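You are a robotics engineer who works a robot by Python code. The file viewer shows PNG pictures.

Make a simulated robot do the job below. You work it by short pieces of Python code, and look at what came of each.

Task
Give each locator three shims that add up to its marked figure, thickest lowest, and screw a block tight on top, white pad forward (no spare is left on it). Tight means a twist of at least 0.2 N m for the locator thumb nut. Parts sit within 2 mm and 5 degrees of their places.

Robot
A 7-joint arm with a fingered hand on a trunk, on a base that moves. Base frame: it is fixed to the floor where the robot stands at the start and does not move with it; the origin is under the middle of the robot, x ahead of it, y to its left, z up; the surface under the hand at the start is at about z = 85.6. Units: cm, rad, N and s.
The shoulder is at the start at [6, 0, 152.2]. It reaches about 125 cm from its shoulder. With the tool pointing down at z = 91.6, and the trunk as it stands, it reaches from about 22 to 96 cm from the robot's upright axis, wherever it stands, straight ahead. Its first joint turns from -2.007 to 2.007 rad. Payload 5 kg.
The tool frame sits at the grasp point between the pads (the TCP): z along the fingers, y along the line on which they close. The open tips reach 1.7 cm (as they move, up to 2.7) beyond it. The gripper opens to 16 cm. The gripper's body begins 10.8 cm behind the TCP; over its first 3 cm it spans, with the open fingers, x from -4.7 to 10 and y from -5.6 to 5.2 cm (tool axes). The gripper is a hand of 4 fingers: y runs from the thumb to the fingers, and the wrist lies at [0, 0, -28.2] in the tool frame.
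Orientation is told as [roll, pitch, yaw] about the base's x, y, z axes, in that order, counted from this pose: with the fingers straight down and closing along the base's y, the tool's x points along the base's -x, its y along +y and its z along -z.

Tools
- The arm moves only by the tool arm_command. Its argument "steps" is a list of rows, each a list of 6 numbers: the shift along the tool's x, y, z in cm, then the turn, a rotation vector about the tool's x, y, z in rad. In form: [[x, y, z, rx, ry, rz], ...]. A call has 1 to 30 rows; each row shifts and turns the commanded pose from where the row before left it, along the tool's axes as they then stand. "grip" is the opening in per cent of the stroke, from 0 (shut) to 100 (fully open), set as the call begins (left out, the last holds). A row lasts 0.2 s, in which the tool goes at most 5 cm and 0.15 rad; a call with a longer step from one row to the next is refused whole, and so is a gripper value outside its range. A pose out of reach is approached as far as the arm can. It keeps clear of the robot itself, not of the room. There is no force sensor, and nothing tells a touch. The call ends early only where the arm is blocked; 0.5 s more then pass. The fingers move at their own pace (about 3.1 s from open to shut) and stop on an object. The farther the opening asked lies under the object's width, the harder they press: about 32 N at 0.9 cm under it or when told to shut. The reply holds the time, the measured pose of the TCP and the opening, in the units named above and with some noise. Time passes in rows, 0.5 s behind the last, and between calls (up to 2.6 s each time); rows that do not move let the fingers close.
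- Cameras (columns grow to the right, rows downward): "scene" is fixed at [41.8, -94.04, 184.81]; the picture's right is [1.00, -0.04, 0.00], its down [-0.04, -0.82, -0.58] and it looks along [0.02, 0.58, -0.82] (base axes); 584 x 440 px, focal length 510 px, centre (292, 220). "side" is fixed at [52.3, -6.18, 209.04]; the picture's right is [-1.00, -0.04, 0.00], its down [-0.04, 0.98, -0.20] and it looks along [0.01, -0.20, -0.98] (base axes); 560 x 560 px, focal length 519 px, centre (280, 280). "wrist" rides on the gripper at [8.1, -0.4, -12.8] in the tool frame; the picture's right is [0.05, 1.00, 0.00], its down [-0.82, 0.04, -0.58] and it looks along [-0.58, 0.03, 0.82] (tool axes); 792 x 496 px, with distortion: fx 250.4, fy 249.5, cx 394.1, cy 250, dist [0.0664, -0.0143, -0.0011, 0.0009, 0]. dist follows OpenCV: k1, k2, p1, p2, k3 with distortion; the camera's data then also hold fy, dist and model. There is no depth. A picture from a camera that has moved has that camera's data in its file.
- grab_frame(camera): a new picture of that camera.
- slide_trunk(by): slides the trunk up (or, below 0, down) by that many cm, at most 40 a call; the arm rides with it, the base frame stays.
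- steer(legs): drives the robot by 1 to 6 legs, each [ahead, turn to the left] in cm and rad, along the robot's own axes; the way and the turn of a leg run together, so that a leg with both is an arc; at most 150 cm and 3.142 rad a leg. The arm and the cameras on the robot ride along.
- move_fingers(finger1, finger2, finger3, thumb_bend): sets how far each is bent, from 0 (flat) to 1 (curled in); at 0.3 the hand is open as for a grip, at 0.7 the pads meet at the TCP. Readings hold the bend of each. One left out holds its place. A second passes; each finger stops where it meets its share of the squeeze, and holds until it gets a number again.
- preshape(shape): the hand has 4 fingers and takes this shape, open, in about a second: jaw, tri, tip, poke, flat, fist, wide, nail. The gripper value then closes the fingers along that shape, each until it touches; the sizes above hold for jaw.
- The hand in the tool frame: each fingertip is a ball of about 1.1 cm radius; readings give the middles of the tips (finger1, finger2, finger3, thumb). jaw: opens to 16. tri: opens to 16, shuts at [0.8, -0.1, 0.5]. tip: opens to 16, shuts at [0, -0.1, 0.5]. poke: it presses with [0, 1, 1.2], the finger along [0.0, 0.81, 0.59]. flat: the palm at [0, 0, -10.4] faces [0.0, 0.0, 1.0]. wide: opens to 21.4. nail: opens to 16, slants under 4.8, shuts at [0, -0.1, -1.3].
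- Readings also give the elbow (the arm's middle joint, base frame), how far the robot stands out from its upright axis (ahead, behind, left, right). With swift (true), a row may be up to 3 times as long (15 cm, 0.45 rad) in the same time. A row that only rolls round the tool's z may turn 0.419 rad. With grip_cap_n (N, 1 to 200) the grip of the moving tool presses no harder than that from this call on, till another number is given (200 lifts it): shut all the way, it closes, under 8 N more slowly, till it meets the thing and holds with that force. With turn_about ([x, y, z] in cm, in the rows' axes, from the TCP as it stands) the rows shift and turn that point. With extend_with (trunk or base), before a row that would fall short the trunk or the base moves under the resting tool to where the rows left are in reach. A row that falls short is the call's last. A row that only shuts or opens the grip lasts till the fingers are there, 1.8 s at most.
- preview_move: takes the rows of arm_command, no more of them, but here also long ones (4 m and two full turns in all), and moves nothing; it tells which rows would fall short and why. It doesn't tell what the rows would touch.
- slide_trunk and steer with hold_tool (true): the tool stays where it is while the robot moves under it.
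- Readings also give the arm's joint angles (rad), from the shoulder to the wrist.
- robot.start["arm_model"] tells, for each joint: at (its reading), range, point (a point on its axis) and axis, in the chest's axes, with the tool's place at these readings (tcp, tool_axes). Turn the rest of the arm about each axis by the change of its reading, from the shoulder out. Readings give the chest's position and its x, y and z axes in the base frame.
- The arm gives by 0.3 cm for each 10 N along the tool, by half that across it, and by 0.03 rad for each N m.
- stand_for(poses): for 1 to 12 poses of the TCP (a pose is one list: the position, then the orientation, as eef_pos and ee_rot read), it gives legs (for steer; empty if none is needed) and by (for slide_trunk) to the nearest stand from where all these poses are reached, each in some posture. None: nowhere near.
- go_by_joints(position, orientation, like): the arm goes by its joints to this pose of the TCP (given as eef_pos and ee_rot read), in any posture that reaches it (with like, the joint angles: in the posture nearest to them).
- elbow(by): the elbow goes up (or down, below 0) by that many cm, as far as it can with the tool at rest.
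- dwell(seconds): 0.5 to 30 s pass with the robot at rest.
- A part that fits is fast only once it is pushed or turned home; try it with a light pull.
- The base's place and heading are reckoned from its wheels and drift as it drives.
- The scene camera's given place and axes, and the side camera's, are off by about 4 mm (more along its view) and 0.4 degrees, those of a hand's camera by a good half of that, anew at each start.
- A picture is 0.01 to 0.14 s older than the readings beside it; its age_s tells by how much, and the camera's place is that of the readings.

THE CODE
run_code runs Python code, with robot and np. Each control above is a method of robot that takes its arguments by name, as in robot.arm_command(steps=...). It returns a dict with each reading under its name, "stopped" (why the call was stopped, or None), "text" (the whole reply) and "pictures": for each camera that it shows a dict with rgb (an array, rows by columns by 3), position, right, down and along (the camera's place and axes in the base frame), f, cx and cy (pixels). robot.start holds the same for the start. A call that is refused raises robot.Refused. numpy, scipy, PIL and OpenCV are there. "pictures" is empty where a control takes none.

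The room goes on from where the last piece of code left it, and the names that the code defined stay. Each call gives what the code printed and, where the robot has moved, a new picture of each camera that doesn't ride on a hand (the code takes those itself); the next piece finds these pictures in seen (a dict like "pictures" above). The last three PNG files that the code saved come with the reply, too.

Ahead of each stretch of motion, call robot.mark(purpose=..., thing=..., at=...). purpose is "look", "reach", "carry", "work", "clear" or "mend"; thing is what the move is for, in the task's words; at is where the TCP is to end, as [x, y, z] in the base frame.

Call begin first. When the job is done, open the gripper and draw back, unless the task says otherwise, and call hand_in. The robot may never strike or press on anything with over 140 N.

Request:
begin()

```text
The code runs in /workdir/runs/start0.
t: 0.0
eef_pos: [25.22, -51.74, 118.38]
ee_rot: [-0.001, 0.0, 0.001]
width: 16.0
shape: jaw
bend: [0.3, 0.3, 0.3, 0.3]
fingertips: [[3.03, 9.02, 0.74], [-0.02, 8.97, 0.73], [-2.99, 8.99, 0.72], [0.02, -9.23, 0.43]]
joint angles: [1.583, 0.737, 0.443, 2.096, -0.709, 0.459, -2.161]
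elbow: [7.35, -36.44, 186.46]
trunk travel left (down, up): [-87.7, 11.3]
robot x, y, heading: [-0.21, -0.13, -0.001]
stands out: [32.1, 31.0, 35.0, 62.6]
chest position: [-0.07, -0.02, 152.17]
chest axes: [[1.0, 0.0, 0.0], [0.0, 1.0, 0.0002], [0.0, -0.0002, 1.0]]
at 0 s; pictures: scene, side
```

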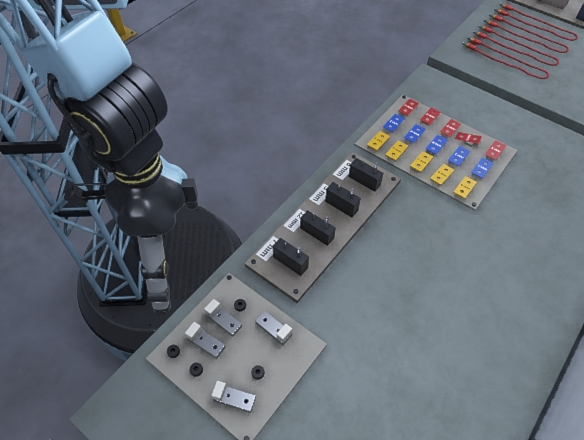

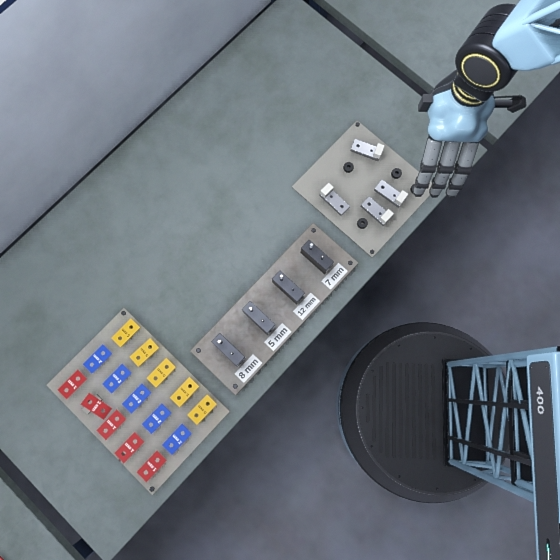

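```python
from PIL import Image
import numpy as np, cv2, json
print(robot.start.keys())
for k,v in robot.start.items():
    if k not in('pictures','text'): print(k, v)
P=robot.start['pictures']
for c in P:
    print(c,{k:v for k,v in P[c].items() if k!='rgb'})
def save(a,name,box=None,s=1,interp=Image.LANCZOS):
    im=Image.fromarray(np.asarray(a).astype(np.uint8))
    if box: im=im.crop(box)
    im=im.resize((int(im.width*s),int(im.height*s)),interp); im.save(name)
save(P['side']['rgb'],'a.png',(30,290,250,510),5)
save(P['side']['rgb'],'b.png',(180,110,430,410),4)
w=robot.grab_frame(camera='wrist')
print(w['text'])
print({k:v for k,v in w['pictures']['wrist'].items() if k!='rgb'})
save(w['pictures']['wrist']['rgb'],'c.png',None,1.5)
```

```text
dict_keys(['stopped', 'text', 't', 'eef_pos', 'ee_rot', 'width', 'shape', 'bend', 'fingertips', 'joint angles', 'elbow', 'trunk travel left (down, up)', 'robot x, y, heading', 'stands out', 'chest position', 'chest axes', 'pictures', 'arm_model'])
stopped None
t 0.0
eef_pos [25.22, -51.74, 118.38]
ee_rot [-0.001, 0.0, 0.001]
width 16.0
shape jaw
bend [0.3, 0.3, 0.3, 0.3]
fingertips [[3.03, 9.02, 0.74], [-0.02, 8.97, 0.73], [-2.99, 8.99, 0.72], [0.02, -9.23, 0.43]]
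joint angles [1.583, 0.737, 0.443, 2.096, -0.709, 0.459, -2.161]
elbow [7.35, -36.44, 186.46]
trunk travel left (down, up) [-87.7, 11.3]
robot x, y, heading [-0.21, -0.13, -0.001]
stands out [32.1, 31.0, 35.0, 62.6]
chest position [-0.07, -0.02, 152.17]
chest axes [[1.0, 0.0, 0.0], [0.0, 1.0, 0.0002], [0.0, -0.0002, 1.0]]
arm_model {'at': [1.58354, 0.7367, 0.44366, 2.09649, -0.70878, 0.4592, -2.16089], 'range': [[-1.95477, 1.95477], [-0.31416, 2.70526], [-2.56563, 2.56563], [0.03491, 2.56563], [-2.86234, 2.86234], [-2.00713, 2.00713], [-3.00197, 3.00197]], 'point': [[6.0, 0.03, -9.99], [6.0, 0.03, 0.01], [5.87, -10.03, 11.1], [7.39, -36.41, 34.37], [13.7, -44.02, 22.6], [25.24, -51.74, -5.49], [25.24, -51.74, -12.49]], 'axis': [[0.0, -0.0002, -1.0], [0.9999, -0.0127, 0.0], [-0.0086, -0.6716, 0.7408], [0.9071, 0.3065, 0.2884], [0.3682, -0.2464, -0.8965], [0.5561, 0.8311, 0.0], [-0.0002, 0.0001, -1.0]], 'slides': [False, False, False, False, False, False, False], 'tcp': [25.23, -51.74, -33.66], 'tool_axes': [[-1.0, -0.0004, 0.0002], [-0.0004, 1.0, 0.0001], [-0.0002, 0.0001, -1.0]]}
scene {'position': array([ 41.8 , -94.04, 184.81]), 'right': array([ 0.9991, -0.0432,  0.    ]), 'down': array([-0.0353, -0.8162, -0.5767]), 'along': array([ 0.0249,  0.5762, -0.817 ]), 'f': 509.5, 'cx': 292.0, 'cy': 220.0, 'age_s': 0.063}
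wrist {'position': array([ 17.25, -52.27, 131.17]), 'right': array([-5.260e-02,  9.986e-01,  1.000e-04]), 'down': array([0.8159, 0.0429, 0.5766]), 'along': array([ 0.5758,  0.0304, -0.817 ]), 'f': 250.4, 'cx': 394.1, 'cy': 250.0, 'fy': 249.5, 'dist': array([ 0.0664, -0.0143, -0.0011,  0.0009,  0.    ]), 'model': 'radial', 'age_s': 0.045}
side {'position': array([ 52.3 ,  -6.18, 209.04]), 'right': array([-0.9991, -0.043 ,  0.    ]), 'down': array([-0.0421,  0.979 , -0.1995]), 'along': array([ 0.0086, -0.1993, -0.9799]), 'f': 518.7, 'cx': 280.0, 'cy': 280.0, 'age_s': 0.107}
taken
{'position': array([ 17.25, -52.27, 131.17]), 'right': array([-5.260e-02,  9.986e-01,  1.000e-04]), 'down': array([0.8159, 0.0429, 0.5766]), 'along': array([ 0.5758,  0.0304, -0.817 ]), 'f': 250.4, 'cx': 394.1, 'cy': 250.0, 'fy': 249.5, 'dist': array([ 0.0664, -0.0143, -0.0011,  0.0009,  0.    ]), 'model': 'radial', 'age_s': 0.045}
at 0 s; pictures: a.png, b.png, c.png
```

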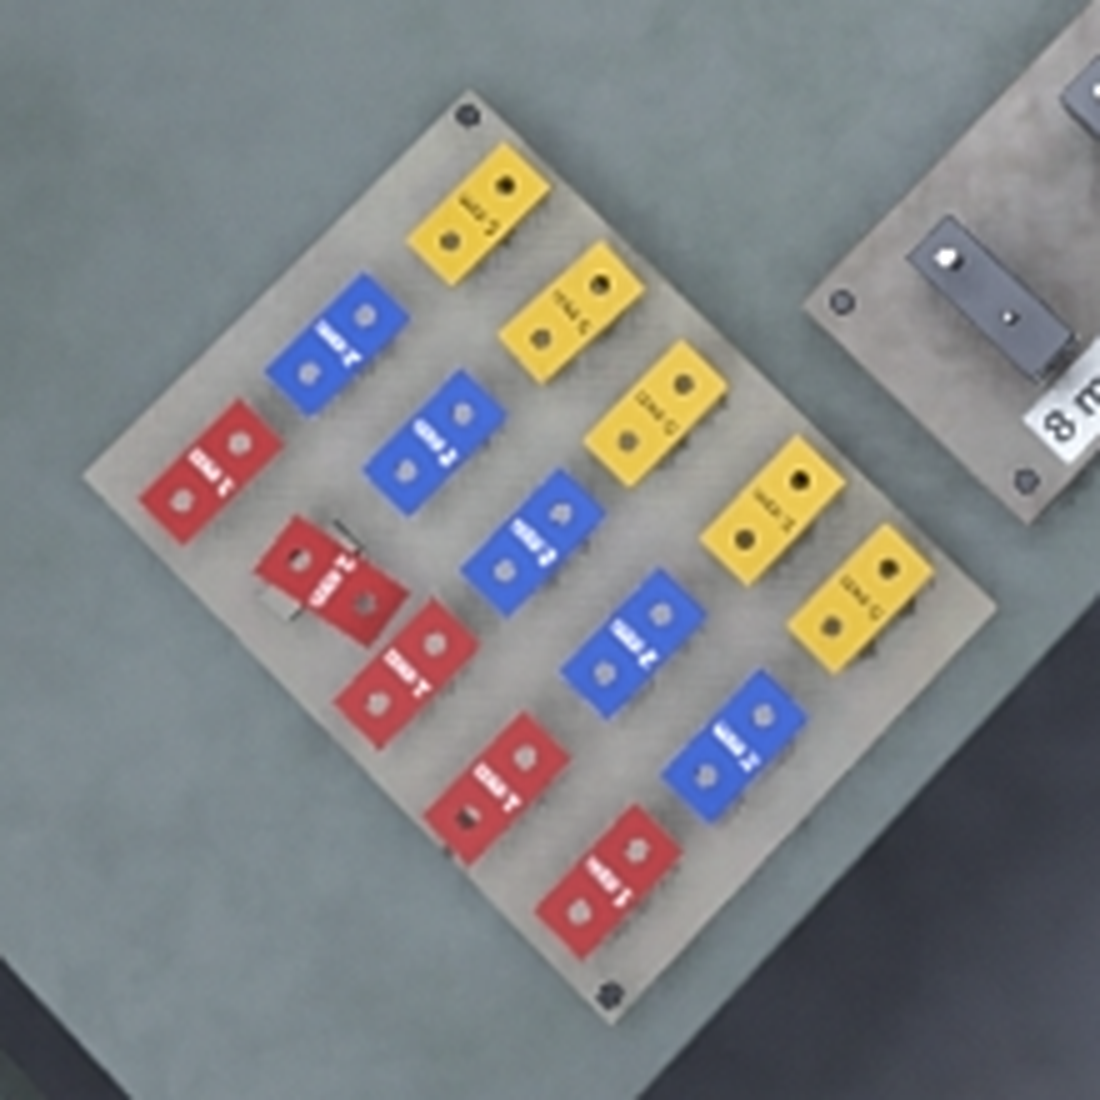

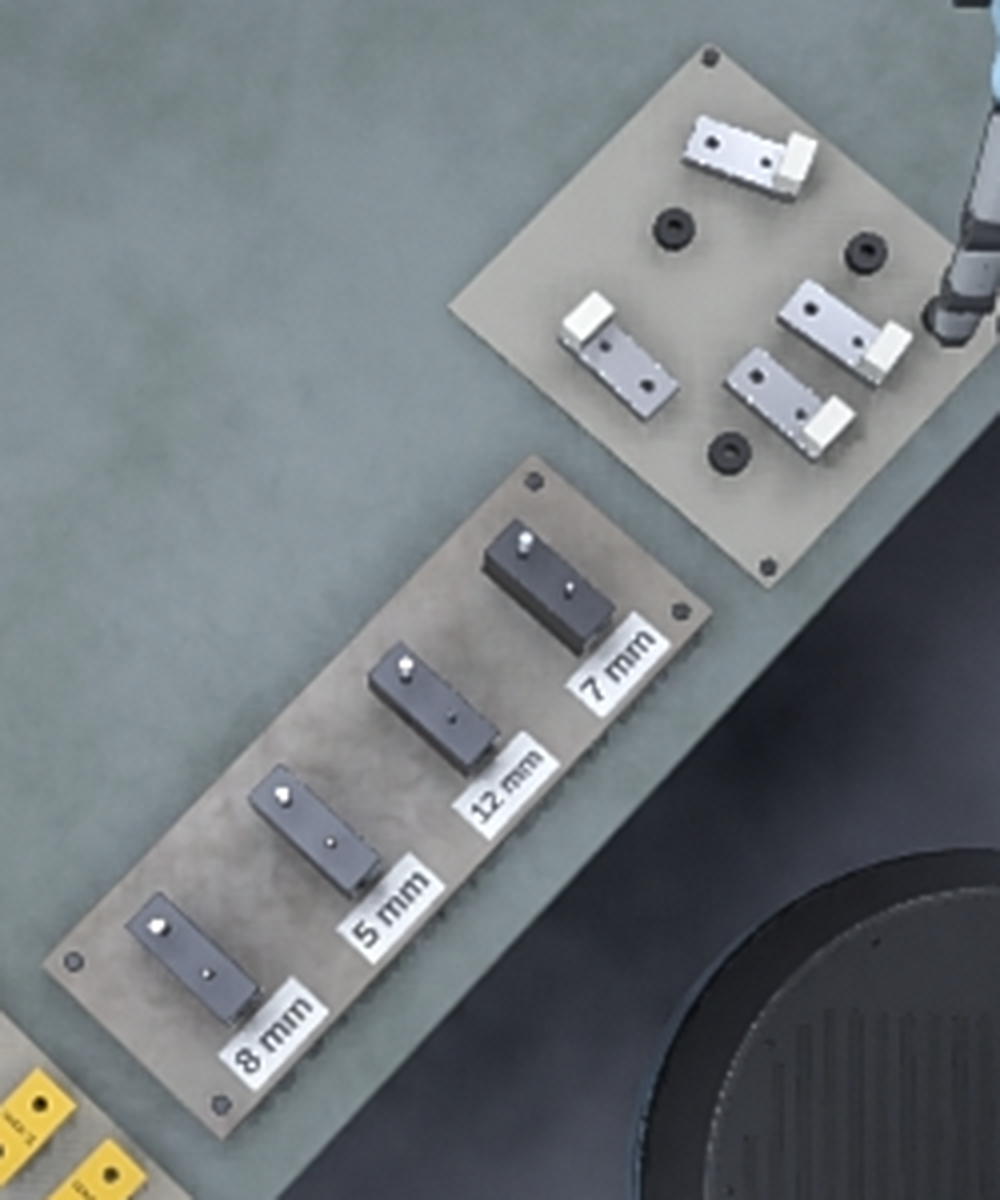

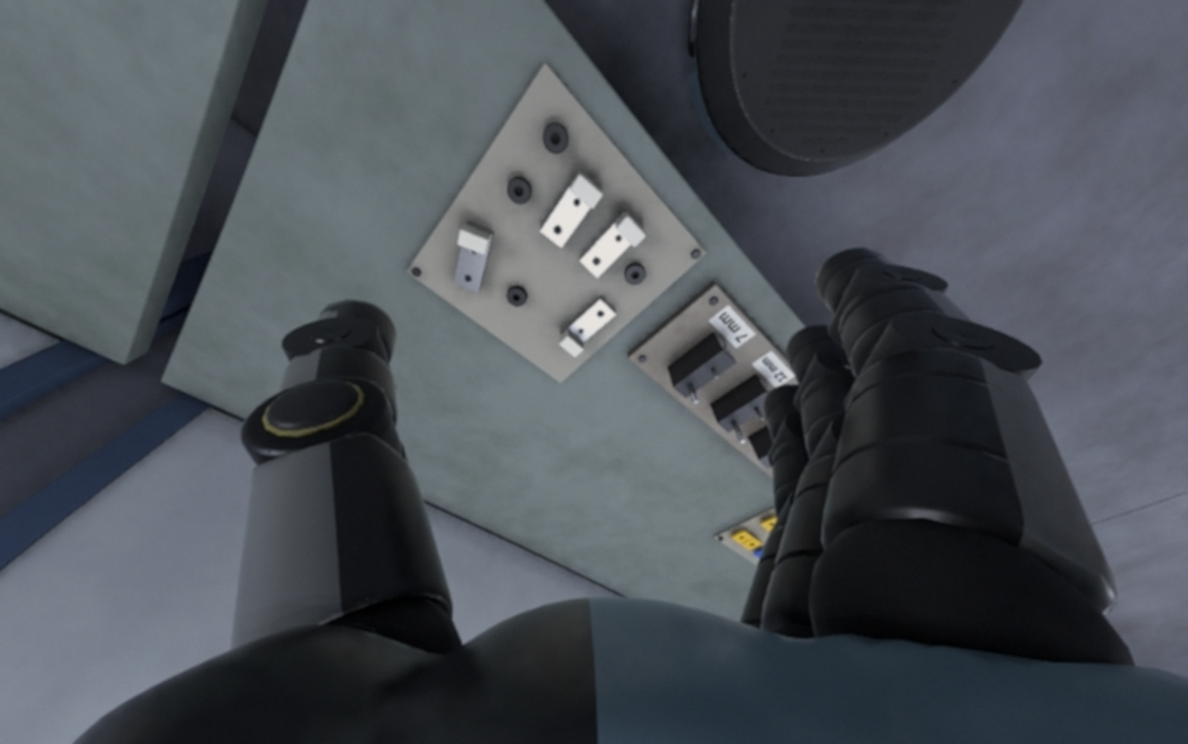

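```python
def avg(cam,n=6):
    ps=[robot.grab_frame(camera=cam)['pictures'][cam] for _ in range(n)]
    p=dict(ps[-1]); p['rgb']=np.mean([q['rgb'].astype(float) for q in ps],0)
    if cam=='wrist':
        for k in('position','right','down','along'): p[k]=np.mean([q[k] for q in ps],0)
    return p
S0=avg('scene',12); D0=avg('side',12); W0=avg('wrist',8)
save(S0['rgb'],'a.png',(340,85,530,220),6)
save(S0['rgb'],'b.png',(235,145,410,310),6)
save(S0['rgb'],'c.png',(140,265,335,440),6)
print(robot.grab_frame(camera='side').keys())
```

```text
dict_keys(['stopped', 'text', 'taken', 'pictures'])
at 0 s; pictures: a.png, b.png, c.png
```

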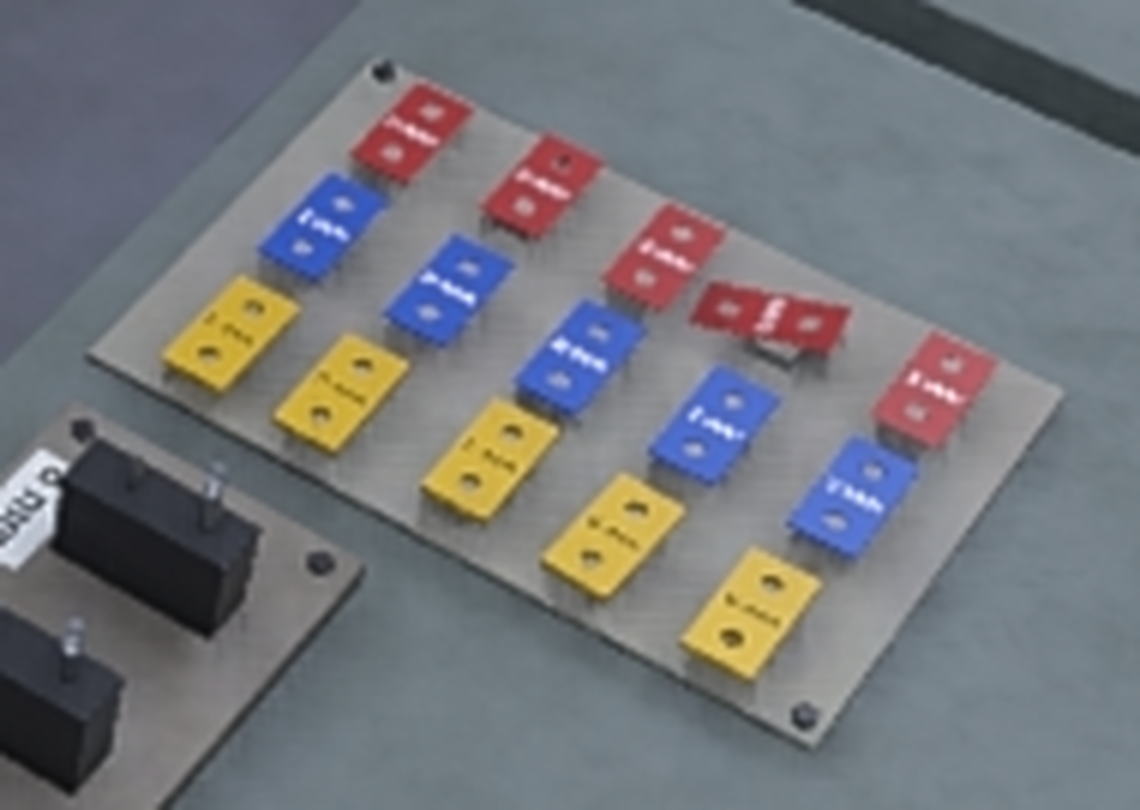

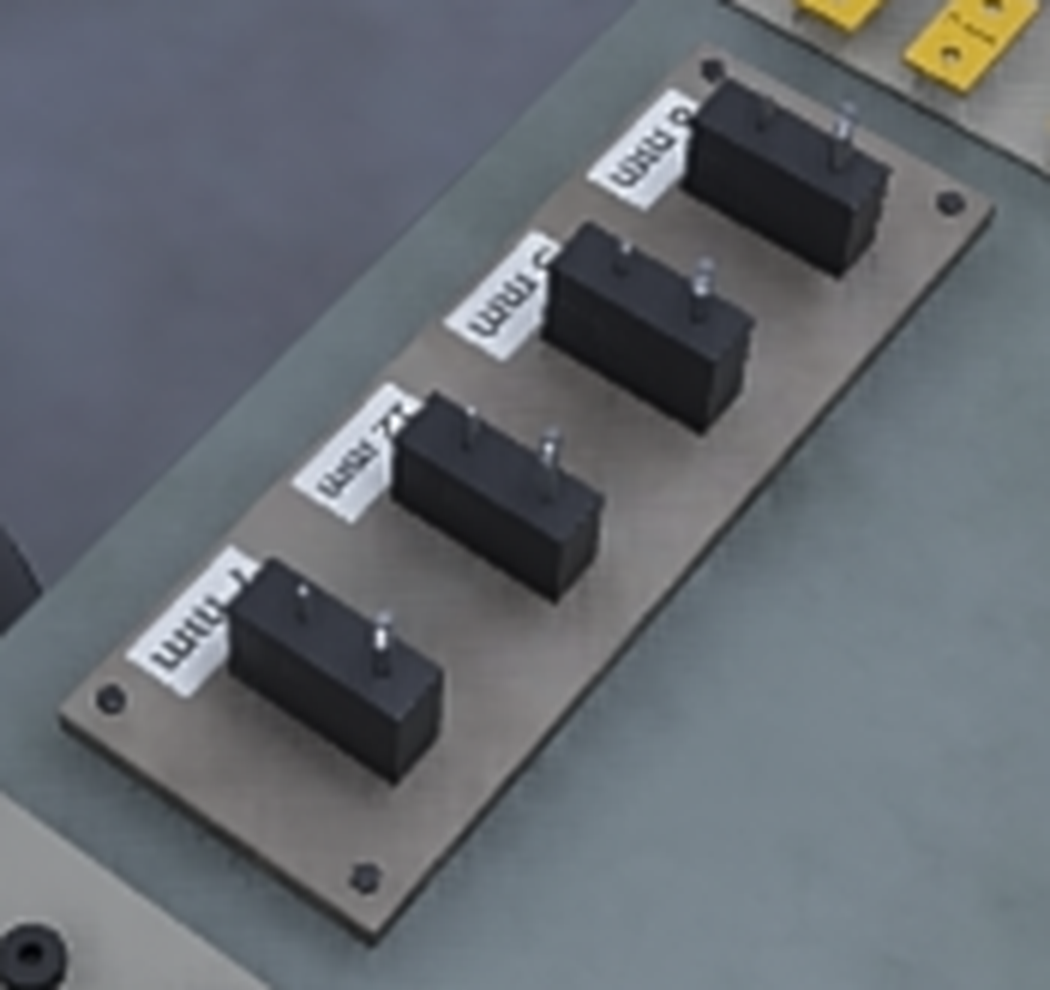

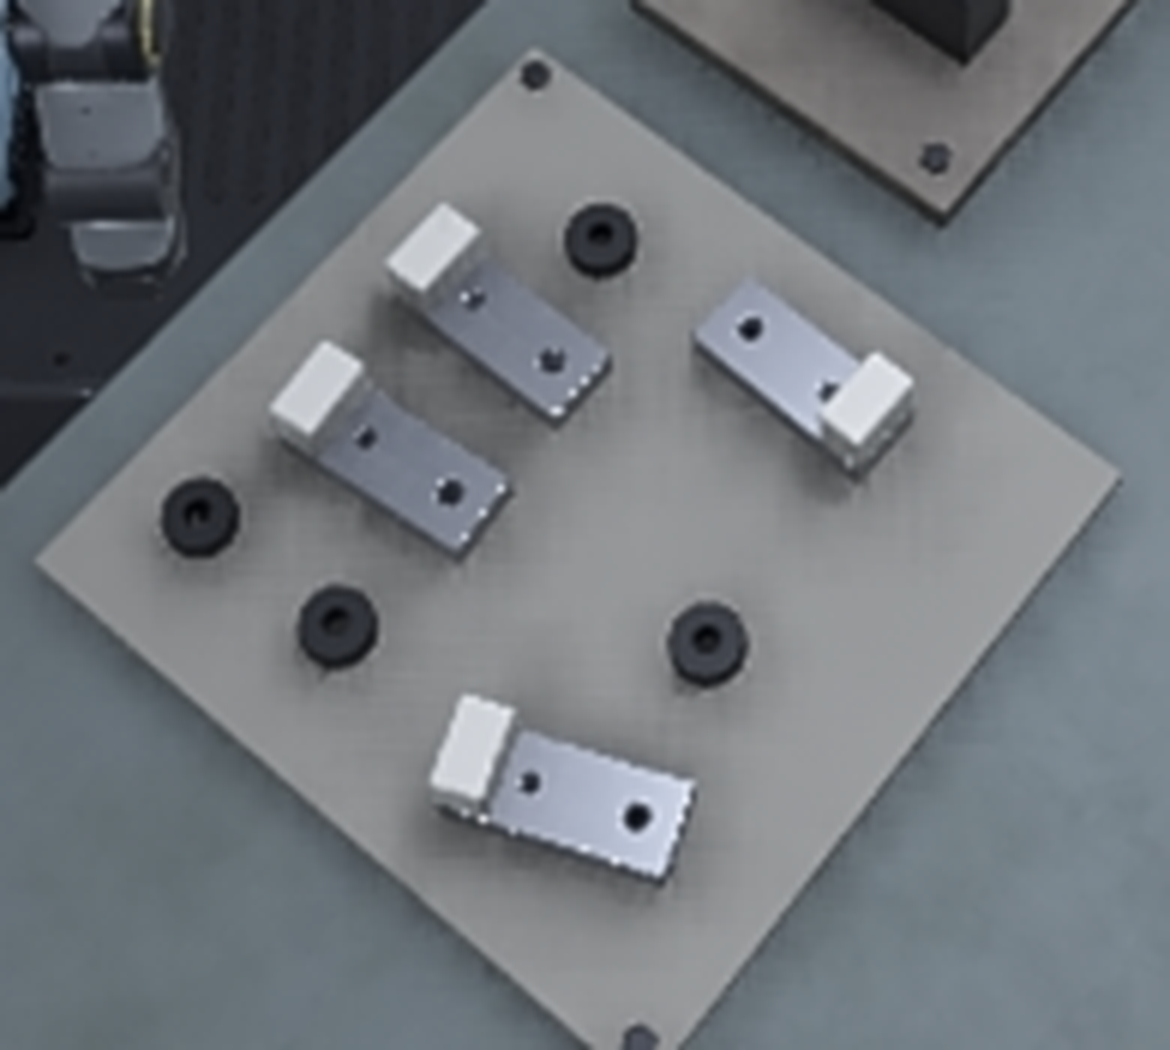

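```python
from scipy.optimize import least_squares
from scipy.spatial.transform import Rotation as Rot
np.set_printoptions(precision=3,suppress=True,linewidth=150)
def camR(p): 
    R=np.array([p['right'],p['down'],p['along']],float); u,s,vt=np.linalg.svd(R); return u@vt
def Kd(p):
    return np.array([[p['f'],0,p['cx']],[0,p.get('fy',p['f']),p['cy']],[0,0,1.]]), np.array(p.get('dist',np.zeros(5)),float)
def proj(p,X):
    X=np.atleast_2d(X).astype(float); c=(X-p['position'])@camR(p).T
    K,d=Kd(p); x=c[:,0]/c[:,2]; y=c[:,1]/c[:,2]; r2=x*x+y*y
    f=1+d[0]*r2+d[1]*r2**2+d[4]*r2**3
    xd=x*f+2*d[2]*x*y+d[3]*(r2+2*x*x); yd=y*f+d[2]*(r2+2*y*y)+2*d[3]*x*y
    return np.c_[K[0,0]*xd+K[0,2],K[1,1]*yd+K[1,2]]
def ray(p,uv):
    K,d=Kd(p); uv=np.array(uv,float).reshape(-1,1,2)
    n=cv2.undistortPointsIter(uv,K,d,None,None,(3,50,1e-9)).reshape(-1,2)
    v=np.c_[n,np.ones(len(n))]@camR(p); return v/np.linalg.norm(v,axis=1,keepdims=True)
def onz(p,uv,z):
    v=ray(p,uv); t=(z-p['position'][2])/v[:,2]; return p['position']+v*t[:,None]
def tri(obs):
    A=np.zeros((3,3));b=np.zeros(3)
    for p,uv in obs:
        v=ray(p,uv)[0]; M=np.eye(3)-np.outer(v,v); A+=M; b+=M@p['position']
    X=np.linalg.solve(A,b); return X,[proj(p,X)[0]-np.array(uv) for p,uv in obs]
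def cp(x,y,box,s): return (box[0]+x/s, box[1]+y/s)   # edge-based pixel coords
sa=lambda x,y:cp(x,y,(340,85),6); sb=lambda x,y:cp(x,y,(235,145),6); sc=lambda x,y:cp(x,y,(140,265),6)
da=lambda x,y:cp(x,y,(30,290),5); db=lambda x,y:cp(x,y,(180,110),4)
pts={'shimtray bolt near':(sa(384,71),da(610,995)),'shimtray bolt far':(sa(804,716),da(467,115)),
'shimtray corner a':(sa(88,355),da(997,606)),'shimtray corner b':(sa(1064,391),da(83,475)),
'plate bolt1':(sb(712,69),db(221,1105)),'plate bolt2':(sb(950,202),db(73,961)),'plate bolt3':(sb(111,698),db(681,611)),'plate bolt4':(sb(366,878),db(534,481)),
'stud8':(sb(848,108),db(157,925)),'stud5':(sb(705,264),db(283,793)),'stud12':(sb(551,433),db(405,662)),'stud7':(sb(384,618),db(525,538)),
'pin7':(sb(303,589),db(570,586)),'pin12':(sb(473,412),db(453,716)),'pin5':(sb(626,246),db(331,842)),
'loc7 c1':(sb(443,668),db(484,553)),'loc7 c2':(sb(398,720),db(516,519)),'loc7 c3':(sb(228,607),db(613,607)),'loc7 c4':(sb(272,558),db(581,641)),
'tray bolt':(sc(535,74),db(768,567)),'tray bolt2':(sc(640,1040),db(710,57)),'tray corner':(sc(1120,474),db(447,306)),
'nutA':(sc(600,233),db(730,451)),'nutB':(sc(707,638),db(674,226)),'nutC':(sc(335,620),db(866,250)),
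'blk1 h':(sc(552,360),db(757,376)),'blk1 p':(sc(472,297),db(801,414)),'blk1 pad':(sc(434,248),db(830,420)),
'blk2 h':(sc(450,492),db(810,308)),'blk2 p':(sc(367,437),db(857,342)),
'blk3 h':(sc(750,328),db(647,385)),'blk4 h':(sc(637,817),db(711,142)),'blk4 p':(sc(530,782),db(766,162)),
'y1a':(sa(208,353),da(888,568)),'y1b':(sa(254,307),da(831,626)),'y5a':(sa(732,637),da(505,185)),'y5b':(sa(772,583),da(450,241)),
'b1a':(sa(302,247),da(763,714)),'b1b':(sa(343,203),da(706,775)),'r1a':(sa(392,152),da(637,850)),'r1b':(sa(430,110),da(579,912)),
'r5a':(sa(916,411),da(239,442)),'r5b':(sa(951,362),da(181,499))}
T={}
for k,(a,b) in pts.items():
    X,e=tri([(S0,a),(D0,b)]); T[k]=X; print(k,X,e[0],e[1])
```

```text
shimtray bolt near [79.444 17.841 85.615] [ 2.041 -0.138] [2.549 0.438]
shimtray bolt far [ 89.869 -21.448  85.811] [ 2.592 -0.179] [2.491 0.658]
shimtray corner a [63.202  0.198 85.263] [2.114 0.007] [2.389 0.417]
shimtray corner b [106.07   -3.846  85.427] [ 2.707 -0.375] [2.929 0.688]
plate bolt1 [62.102 -5.521 86.729] [2.043 0.016] [2.237 0.397]
plate bolt2 [ 71.206 -13.369  86.77 ] [ 2.301 -0.053] [2.379 0.489]
plate bolt3 [ 36.163 -35.968  86.974] [1.878 0.163] [1.736 0.161]
plate bolt4 [ 45.268 -43.759  86.919] [2.043 0.131] [1.774 0.238]
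stud8 [ 65.538 -15.061  94.798] [ 2.144 -0.025] [2.229 0.441]
stud5 [ 59.043 -22.658  94.853] [2.137 0.036] [2.123 0.393]
stud12 [ 52.584 -30.351  95.041] [2.23  0.092] [2.117 0.347]
stud7 [ 46.116 -37.89   94.942] [2.081 0.13 ] [1.888 0.257]
pin7 [ 43.371 -35.589  93.39 ] [2.013 0.142] [1.861 0.229]
pin12 [ 49.873 -27.791  92.968] [1.548 0.083] [1.498 0.231]
pin5 [ 56.366 -20.267  93.116] [1.837 0.053] [1.857 0.324]
loc7 c1 [ 48.285 -37.858  91.395] [2.139 0.121] [1.932 0.284]
loc7 c2 [ 46.524 -39.98   91.503] [1.969 0.121] [1.756 0.245]
loc7 c3 [ 40.674 -34.955  91.371] [2.023 0.157] [1.881 0.209]
loc7 c4 [ 42.401 -32.857  91.276] [2.352 0.17 ] [2.214 0.261]
tray bolt [ 30.755 -39.222  85.969] [1.898 0.179] [1.724 0.115]
tray bolt2 [ 34.856 -72.783  86.391] [2.055 0.134] [1.459 0.104]
tray corner [ 50.991 -55.326  85.746] [2.32  0.133] [1.842 0.314]
nutA [ 33.32  -46.209  86.965] [1.957 0.165] [1.692 0.122]
nutB [ 37.012 -60.784  87.041] [2.132 0.151] [1.654 0.143]
nutC [ 24.97  -59.698  87.109] [2.175 0.166] [1.713 0.022]
blk1 h [ 31.768 -51.03   87.247] [1.934 0.16 ] [1.617 0.098]
blk1 p [ 29.017 -48.648  87.372] [2.147 0.188] [1.829 0.085]
blk1 pad [ 27.771 -47.667  89.318] [1.48 0.14] [1.272 0.052]
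blk2 h [ 28.517 -55.604  87.313] [2.032 0.164] [1.648 0.062]
blk2 p [ 25.613 -53.528  87.246] [1.878 0.162] [1.548 0.038]
blk3 h [ 38.536 -50.141  87.238] [1.961 0.146] [1.641 0.161]
blk4 h [ 34.811 -66.438  87.321] [2.169 0.148] [1.615 0.114]
blk4 p [ 31.391 -65.221  87.356] [1.847 0.13 ] [1.392 0.069]
y1a [68.159 -1.348 86.799] [ 2.158 -0.037] [2.414 0.446]
y1b [70.576  1.335 86.817] [ 2.127 -0.059] [2.417 0.448]
y5a [ 87.421 -18.087  86.856] [ 2.515 -0.175] [2.484 0.625]
y5b [ 89.733 -15.348  86.883] [ 2.473 -0.198] [2.486 0.62 ]
b1a [73.421  5.364 86.437] [ 2.14  -0.086] [2.487 0.458]
b1b [75.767  8.133 86.417] [ 2.2   -0.112] [2.599 0.474]
r1a [78.625 11.51  86.312] [ 2.155 -0.137] [2.595 0.467]
r1b [80.943 14.269 86.322] [ 2.283 -0.171] [2.797 0.493]
r5a [98.614 -5.676 86.444] [ 2.632 -0.312] [2.821 0.661]
r5b [100.89   -2.984  86.583] [ 2.73  -0.354] [2.982 0.68 ]
at 0 s; pictures: none, as the robot has not moved
```

```python
robot.mark(purpose='reach',thing='5 mm shim',at=[69.4,0.0,100.0])
r=robot.preshape(shape='nail'); print(r['text'])
W1=avg('wrist',4)
save(W1['rgb'],'a.png',None,1.5)
print(robot.grab_frame(camera='wrist')['taken'])
```

```text
t: 0.9
eef_pos: [25.22, -51.74, 118.39]
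ee_rot: [-0.001, 0.0, 0.001]
width: 16.0
shape: nail
bend: [0.03, 0.3, 0.03, 0.25]
fingertips: [[3.04, 12.32, -1.45], [-0.02, 8.97, 0.73], [-3.01, 12.29, -1.41], [0.02, -9.39, 0.39]]
joint angles: [1.583, 0.737, 0.443, 2.096, -0.709, 0.459, -2.161]
elbow: [7.35, -36.44, 186.46]
trunk travel left (down, up): [-87.7, 11.3]
robot x, y, heading: [-0.21, -0.13, -0.001]
stands out: [32.1, 31.0, 35.0, 62.6]
chest position: [-0.07, -0.02, 152.17]
chest axes: [[1.0, 0.0, 0.0], [0.0, 1.0, 0.0002], [0.0, -0.0002, 1.0]]
at 1 s; pictures: scene, side, a.png
```

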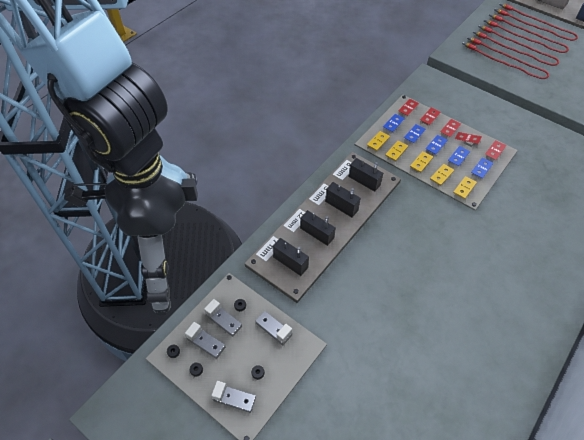

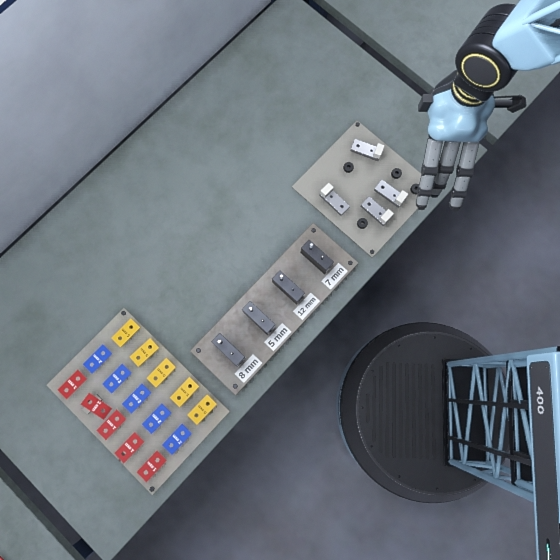

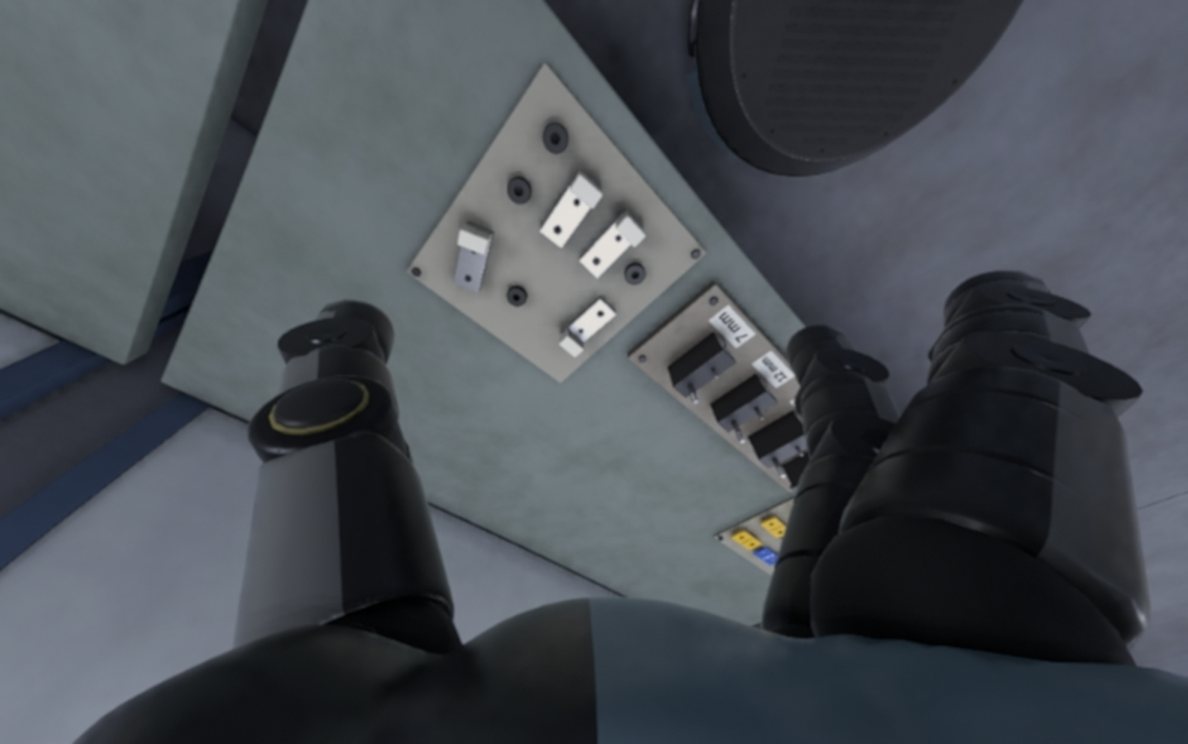

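```python
R0=np.diag([-1.,1,-1])
def Rrpy(rpy): return Rot.from_euler('xyz',rpy).as_matrix()@R0
def Ryaw(y): return Rrpy([0,0,y])
def rpyof(R): return Rot.from_matrix(R@R0.T).as_euler('xyz')
A_U=np.radians(49.6); U=np.array([np.cos(A_U),np.sin(A_U),0]); V=np.array([np.sin(A_U),-np.cos(A_U),0]); Z=np.array([0,0,1.])
last=r
cmd={'p':np.array(r['eef_pos'],float),'R':Rrpy(r['ee_rot'])}
def rows_from(p,R,poses):
    rows=[]
    for q,Q in poses:
        rows.append(list(R.T@(q-p))+list(Rot.from_matrix(R.T@Q).as_rotvec())); p,R=q,Q
    return [[float(x) for x in w] for w in rows]
def prev(poses):
    return robot.preview_move(steps=rows_from(cmd['p'],cmd['R'],poses))['text']
print(prev([(np.array([69.4,0,100]),Ryaw(A_U)),(np.array([69.4,0,86]),Ryaw(A_U))]))
print(prev([(np.array([90,4,100]),Ryaw(A_U)),(np.array([99.8,-4.3,95]),Ryaw(A_U)),(np.array([99.8,-4.3,86]),Ryaw(A_U))]))
poses=[[99.8,-4.3,85,0,0,A_U],[79.8,12.9,85,0,0,A_U],[44.7,-36.7,92,0,0,A_U-np.pi/2],[22,-58,86,0,0,-0.7],[33,-66,86,0,0,-0.4],[64,-14,92,0,0,-0.7]]
print(robot.stand_for(poses=poses)['text'])
AM=robot.start['arm_model']
def fk(q):
    p=np.array(AM['tcp'],float); R=np.array(AM['tool_axes'],float).T
    for i in range(6,-1,-1):
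        a=np.array(AM['axis'][i]); a=a/np.linalg.norm(a); o=np.array(AM['point'][i])
        Q=Rot.from_rotvec(a*(q[i]-AM['at'][i])).as_matrix(); p=o+Q@(p-o); R=Q@R
    return p,R
print(fk(r['joint angles']))
```

```text
every row is in reach
fingertips at the last pose, as now bent (base frame): [[58.1, 5.7, 87.6], [62.6, 5.8, 85.5], [62.0, 10.2, 87.6], [76.5, -6.0, 85.8]]
would fall short: row 2, 3 (row 2: the arm is stretched; short by 2.3 cm and 0.0 rad; the last pose is in reach with the trunk moved by -20.0 cm; with extend_with the robot looks for a place from which the rows are in reach)
fingertips at the last pose, as now bent (base frame): [[88.5, 1.4, 87.6], [93.0, 1.5, 85.5], [92.4, 5.9, 87.6], [106.9, -10.4, 85.7]]
legs: [[22.5, 0.0]]
by: -10.0
(array([ 25.229, -51.767, -33.675]), array([[-1.   , -0.001, -0.   ],
       [-0.001,  1.   , -0.   ],
       [ 0.   , -0.   , -1.   ]]))
at 1 s; pictures: scene, side
```

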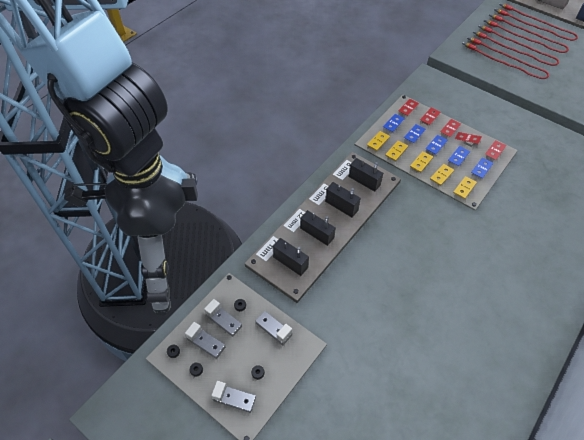

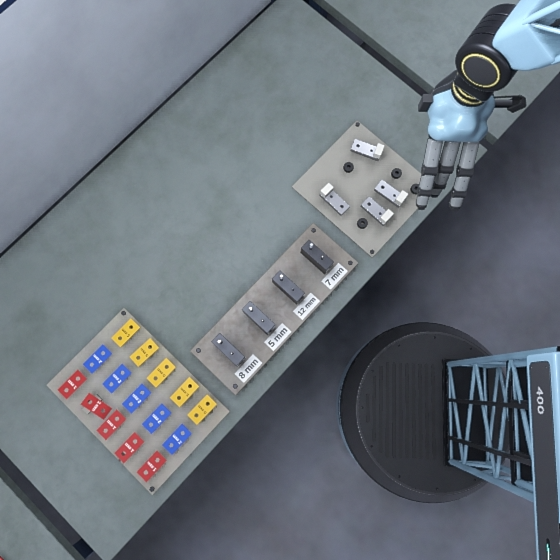

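```python
e=onz(D0,[db(275,1200),db(1000,445)],85.4); print(e, e@V)
e=onz(S0,[sc(0,490),sc(485,0),sa(0,362),sa(360,0)],85.4); print(e,e@V)
for k,X in T.items(): print(k, np.array([X@U,X@V,X[2]]))
```

```text
[[ 59.29   -0.34   85.4  ]
 [ 16.711 -47.848  85.4  ]] [45.372 43.737]
[[ 12.616 -54.068  85.4  ]
 [ 28.311 -35.611  85.4  ]
 [ 58.657  -0.159  85.4  ]
 [ 78.626  23.199  85.4  ]] [44.651 44.64  44.773 44.841]
shimtray bolt near [65.076 48.937 85.615]
shimtray bolt far [41.913 82.339 85.811]
shimtray corner a [41.113 48.002 85.263]
shimtray corner b [65.817 83.269 85.427]
plate bolt1 [36.045 50.871 86.729]
plate bolt2 [35.969 62.891 86.77 ]
plate bolt3 [-3.954 50.851 86.974]
plate bolt4 [-3.986 62.834 86.919]
stud8 [31.007 59.671 94.798]
stud5 [21.012 59.648 94.853]
stud12 [10.968 59.716 95.041]
stud7 [ 1.034 59.677 94.942]
pin7 [ 1.007 56.095 93.39 ]
pin12 [11.159 55.992 92.968]
pin5 [21.098 56.06  93.116]
loc7 c1 [ 2.465 61.308 91.395]
loc7 c2 [-0.293 61.341 91.503]
loc7 c3 [-0.258 53.629 91.371]
loc7 c4 [ 2.459 53.585 91.276]
tray bolt [-9.936 48.842 85.969]
tray bolt2 [-32.836  73.716  86.391]
tray corner [-9.085 74.69  85.746]
nutA [-13.594  55.323  86.965]
nutB [-22.301  67.581  87.041]
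nutC [-29.279  57.707  87.109]
blk1 h [-18.271  57.266  87.247]
blk1 p [-18.241  53.627  87.372]
blk1 pad [-18.301  52.042  89.318]
blk2 h [-23.862  57.755  87.313]
blk2 p [-24.163  54.198  87.246]
blk3 h [-13.208  61.844  87.238]
blk4 h [-28.033  69.57   87.321]
blk4 p [-29.323  66.176  87.356]
y1a [43.148 52.78  86.799]
y1b [46.759 52.881 86.817]
y5a [42.885 78.297 86.856]
y5b [46.47  78.282 86.883]
b1a [51.67  52.436 86.437]
b1b [55.3   52.428 86.417]
r1a [59.724 52.416 86.312]
r1b [63.327 52.393 86.322]
r5a [59.591 78.777 86.444]
r5b [63.117 78.766 86.583]
at 1 s; pictures: none, as the robot has not moved
```

```python
robot.mark(purpose='reach',thing='5 mm shim',at=[38.2,-51.7,118.4])
r=robot.steer(legs=[[13,0]]); print(r['text'])
W2=avg('wrist',6); save(W2['rgb'],'a.png',None,1.5)
```

```text
t: 2.5
eef_pos: [38.64, -51.74, 118.41]
ee_rot: [-0.001, 0.002, 0.003]
width: 16.0
shape: nail
bend: [0.02, 0.3, 0.02, 0.3]
fingertips: [[3.01, 12.39, -1.51], [-0.02, 8.97, 0.73], [-2.99, 12.46, -1.5], [0.02, -9.39, 0.39]]
joint angles: [1.583, 0.737, 0.443, 2.096, -0.709, 0.459, -2.161]
elbow: [20.51, -36.43, 186.71]
trunk travel left (down, up): [-87.7, 11.3]
robot x, y, heading: [12.87, -0.05, -0.002]
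stands out: [32.2, 31.0, 35.0, 62.6]
chest position: [13.16, -0.04, 152.16]
chest axes: [[1.0, 0.002, -0.0008], [-0.002, 1.0, 0.0002], [0.0008, -0.0002, 1.0]]
at 2 s; pictures: scene, side, a.png
```

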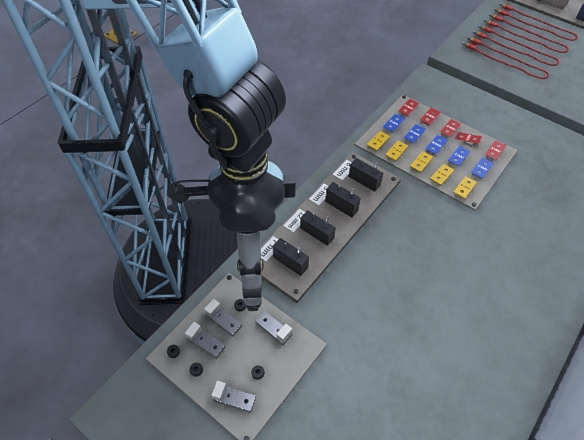

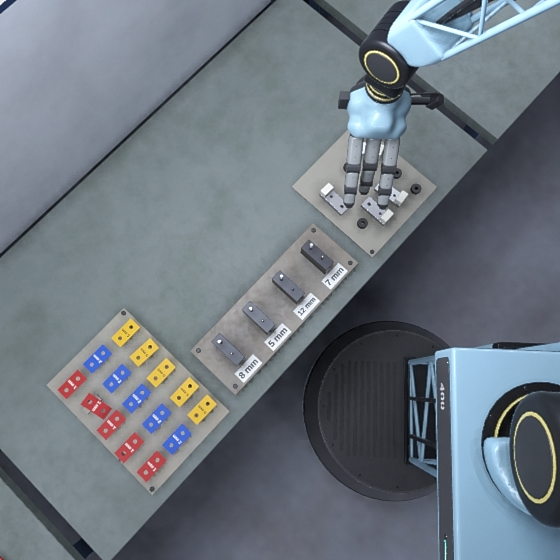

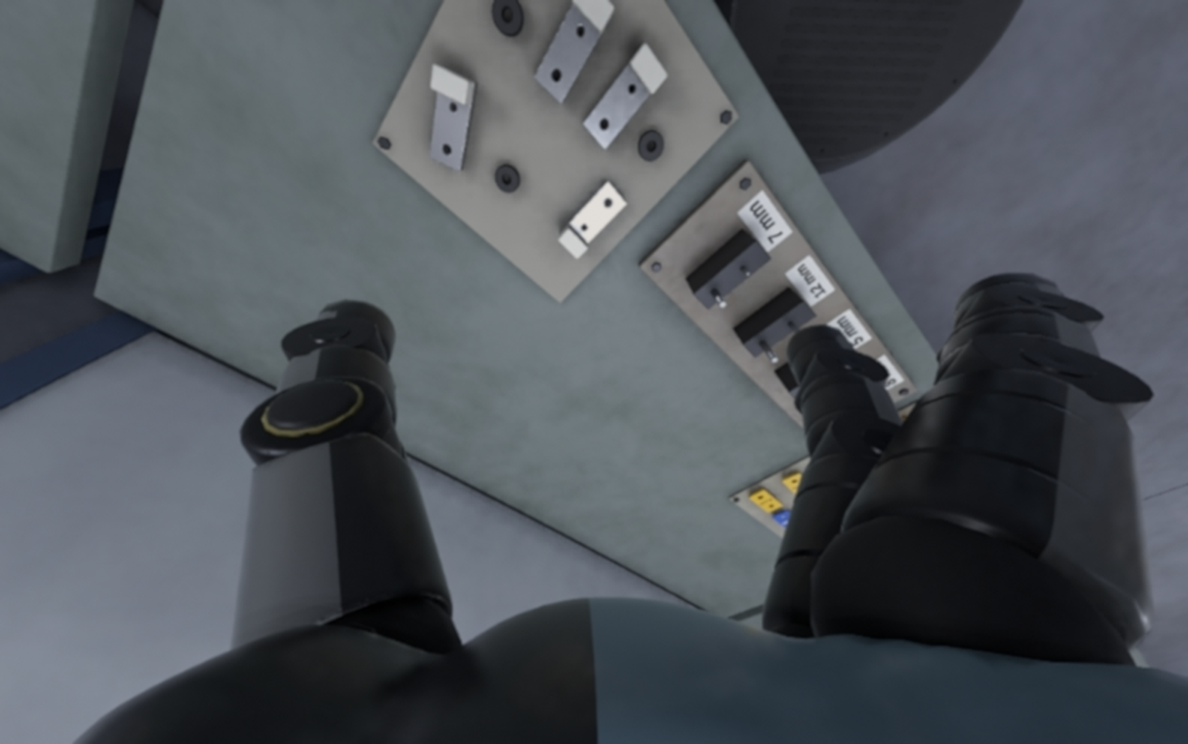

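```python
from scipy.spatial.transform import Slerp
LOG=[]
def meas(r): return np.array(r['eef_pos'],float),Rrpy(r['ee_rot'])
def sync(r): cmd['p'],cmd['R']=meas(r)
sync(r); last=r
def asR(o): return Ryaw(o) if np.isscalar(o) else np.array(o)
def plan(wps,v=4.4,w=0.14,blend=3.0,ease=True):
    # wps: (pos, yaw|R[, speed of the leg that ends there]); corners are rounded
    P=[cmd['p']]+[np.array(a[0],float) for a in wps]; Rs=[cmd['R']]+[asR(a[1]) for a in wps]
    sp=[a[2] if len(a)>2 else v for a in wps]
    n=len(wps); sl=Slerp(np.arange(n+1),Rot.from_matrix(np.array(Rs)))
    L=[max(np.linalg.norm(P[i+1]-P[i]),1e-6) for i in range(n)]
    s=np.linspace(0,n,400*n+1); X=np.array([np.interp(s,np.arange(n+1),[p[k] for p in P]) for k in range(3)]).T
    for i in range(1,n):
        b=min(blend,0.45*L[i-1],0.45*L[i]); s0=i-b/L[i-1]; s1=i+b/L[i]
        a=P[i]+(P[i-1]-P[i])*b/L[i-1]; c=P[i]+(P[i+1]-P[i])*b/L[i]
        m=(s>=s0)&(s<=s1); t=np.where(s[m]<i,0.5*(s[m]-s0)/(i-s0),0.5+0.5*(s[m]-i)/(s1-i))[:,None]
        X[m]=(1-t)**2*a+2*t*(1-t)*P[i]+t*t*c
    Q=sl(s); dx=np.linalg.norm(np.diff(X,axis=0),axis=1); da_=(Q[:-1].inv()*Q[1:]).magnitude()
    vs=np.array(sp)[np.minimum(s[:-1].astype(int),n-1)]
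    c=np.r_[0,np.cumsum(np.maximum(dx/vs,da_/w)+1e-9)]; C=c[-1]
    if ease and C>2.5:
        k=int(np.ceil(C+1)); wts=np.ones(k); wts[0]=wts[-1]=0.5
    else:
        k=max(1,int(np.ceil(C))); wts=np.ones(k)
    cs=np.cumsum(wts)/wts.sum()*C; ss=np.clip(np.interp(cs,c,s),0,n); ss[-1]=n
    return [(np.array([np.interp(x,s,X[:,j]) for j in range(3)]),sl(x).as_matrix()) for x in ss]
def run(poses,**kw):
    global last
    for i in range(0,len(poses),30):
        ch=poses[i:i+30]
        r=robot.arm_command(steps=rows_from(cmd['p'],cmd['R'],ch),**kw); kw.pop('grip',None)
        cmd['p'],cmd['R']=ch[-1]; last=r; LOG.append({k:v for k,v in r.items() if k not in('pictures',)})
        if r['stopped']: print('STOPPED',r['text']); sync(r); break
    return r
def show(r=None):
    r=r or last; p,R=meas(r)
    print('t',r['t'],'uvz',np.array([p@U,p@V,p[2]]),'err',p-cmd['p'],'rerr',Rot.from_matrix(R@cmd['R'].T).as_rotvec(),'w',r['width'],'tips',r['fingertips'][1],r['fingertips'][3],'q',r['joint angles'])
def go(wps,v=4.4,w=0.14,blend=3.0,pad=0,quiet=False,**kw):
    ps=plan(wps,v,w,blend); ps+= [ps[-1]]*pad
    r=run(ps,**kw)
    if not quiet: show(r)
    return r
def uvz(u,v,z): return U*u+V*v+Z*z
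def touv(X): X=np.array(X); return np.stack([X@U,X@V,X[...,2]],-1)
PICS={}
def wpic(name,n=4):
    p=avg('wrist',n); p['tcp'],p['R']=meas(last); p['tips']=np.array(last['fingertips']); PICS[name]=p; return p
robot.mark(purpose='reach',thing='5 mm shim',at=[69.4,0.0,93.0])
go([(np.array([52,-31,101.]),np.radians(20))],grip=28)
print(last['text'])
p=wpic('L1'); save(p['rgb'],'a.png',None,1.5)
```

```text
t 5.4 uvz [ 10.228  59.617 101.14 ] err [0.03 0.15 0.14] rerr [ 0.001  0.    -0.   ] w 4.5 tips [-0.02, 2.99, -1.27] [0.06, -3.64, -1.18] q [0.654, 1.004, -0.105, 2.218, -0.838, -0.119, -1.792]
t: 5.4
eef_pos: [52.03, -30.85, 101.14]
ee_rot: [0.001, 0.0, 0.349]
width: 4.5
shape: nail
bend: [0.02, 0.65, 0.04, 0.5]
fingertips: [[3.05, 12.35, -1.42], [-0.02, 2.99, -1.27], [-2.9, 12.35, -1.28], [0.06, -3.64, -1.18]]
joint angles: [0.654, 1.004, -0.105, 2.218, -0.838, -0.119, -1.792]
elbow: [54.19, -27.32, 175.39]
joints allow a turn about the tool's z of: [6.283, -1.92]
trunk travel left (down, up): [-87.7, 11.3]
robot x, y, heading: [12.82, -0.05, -0.002]
stands out: [49.8, 31.0, 35.0, 40.4]
chest position: [13.08, -0.1, 152.16]
chest axes: [[1.0, 0.0019, -0.0001], [-0.0019, 1.0, 0.0002], [0.0001, -0.0002, 1.0]]
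at 5 s; pictures: scene, side, a.png
```

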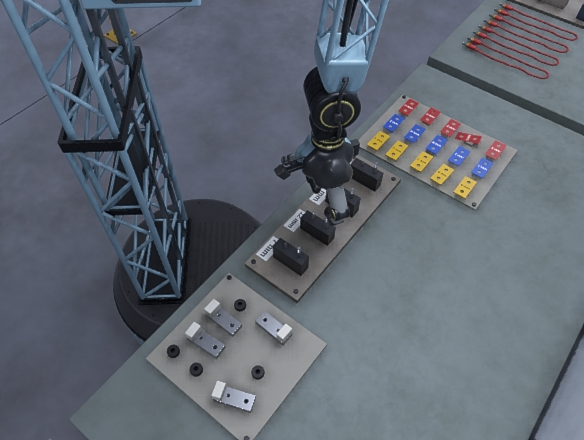

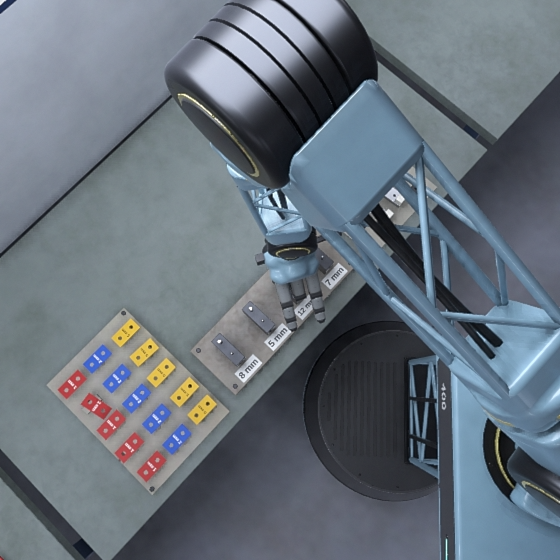

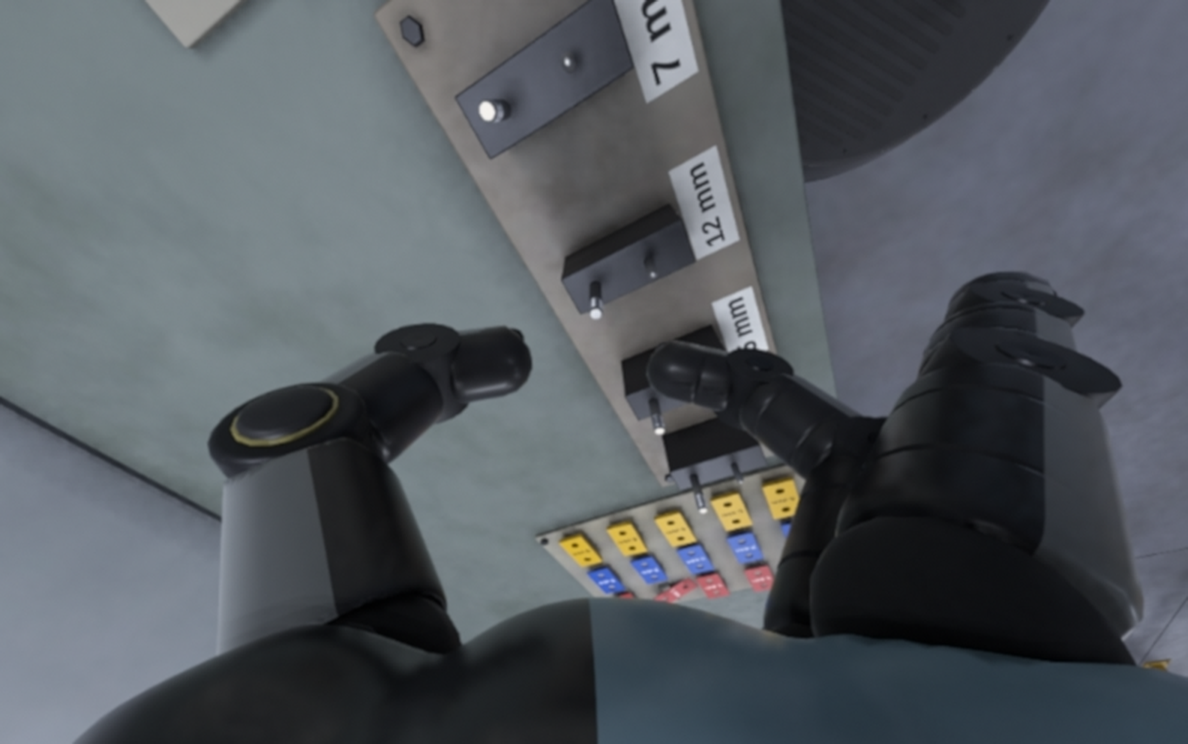

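```python
save(p['rgb']**0.7*255**0.3,'a.png',(240,190,540,310),4)
go([(np.array([64,-12,100.]),np.radians(42))])
p=wpic('L2'); save(p['rgb'],'b.png',None,1.5)
```

```text
t 7.3 uvz [ 32.407  56.486 100.06 ] err [0.02 0.07 0.06] rerr [-0.003  0.002 -0.005] w 4.64 tips [-0.05, 3.26, -1.18] [0.04, -3.46, -1.39] q [0.199, 1.023, -0.063, 2.178, -0.702, -0.079, -1.827]
at 7 s; pictures: scene, side, a.png, b.png
```

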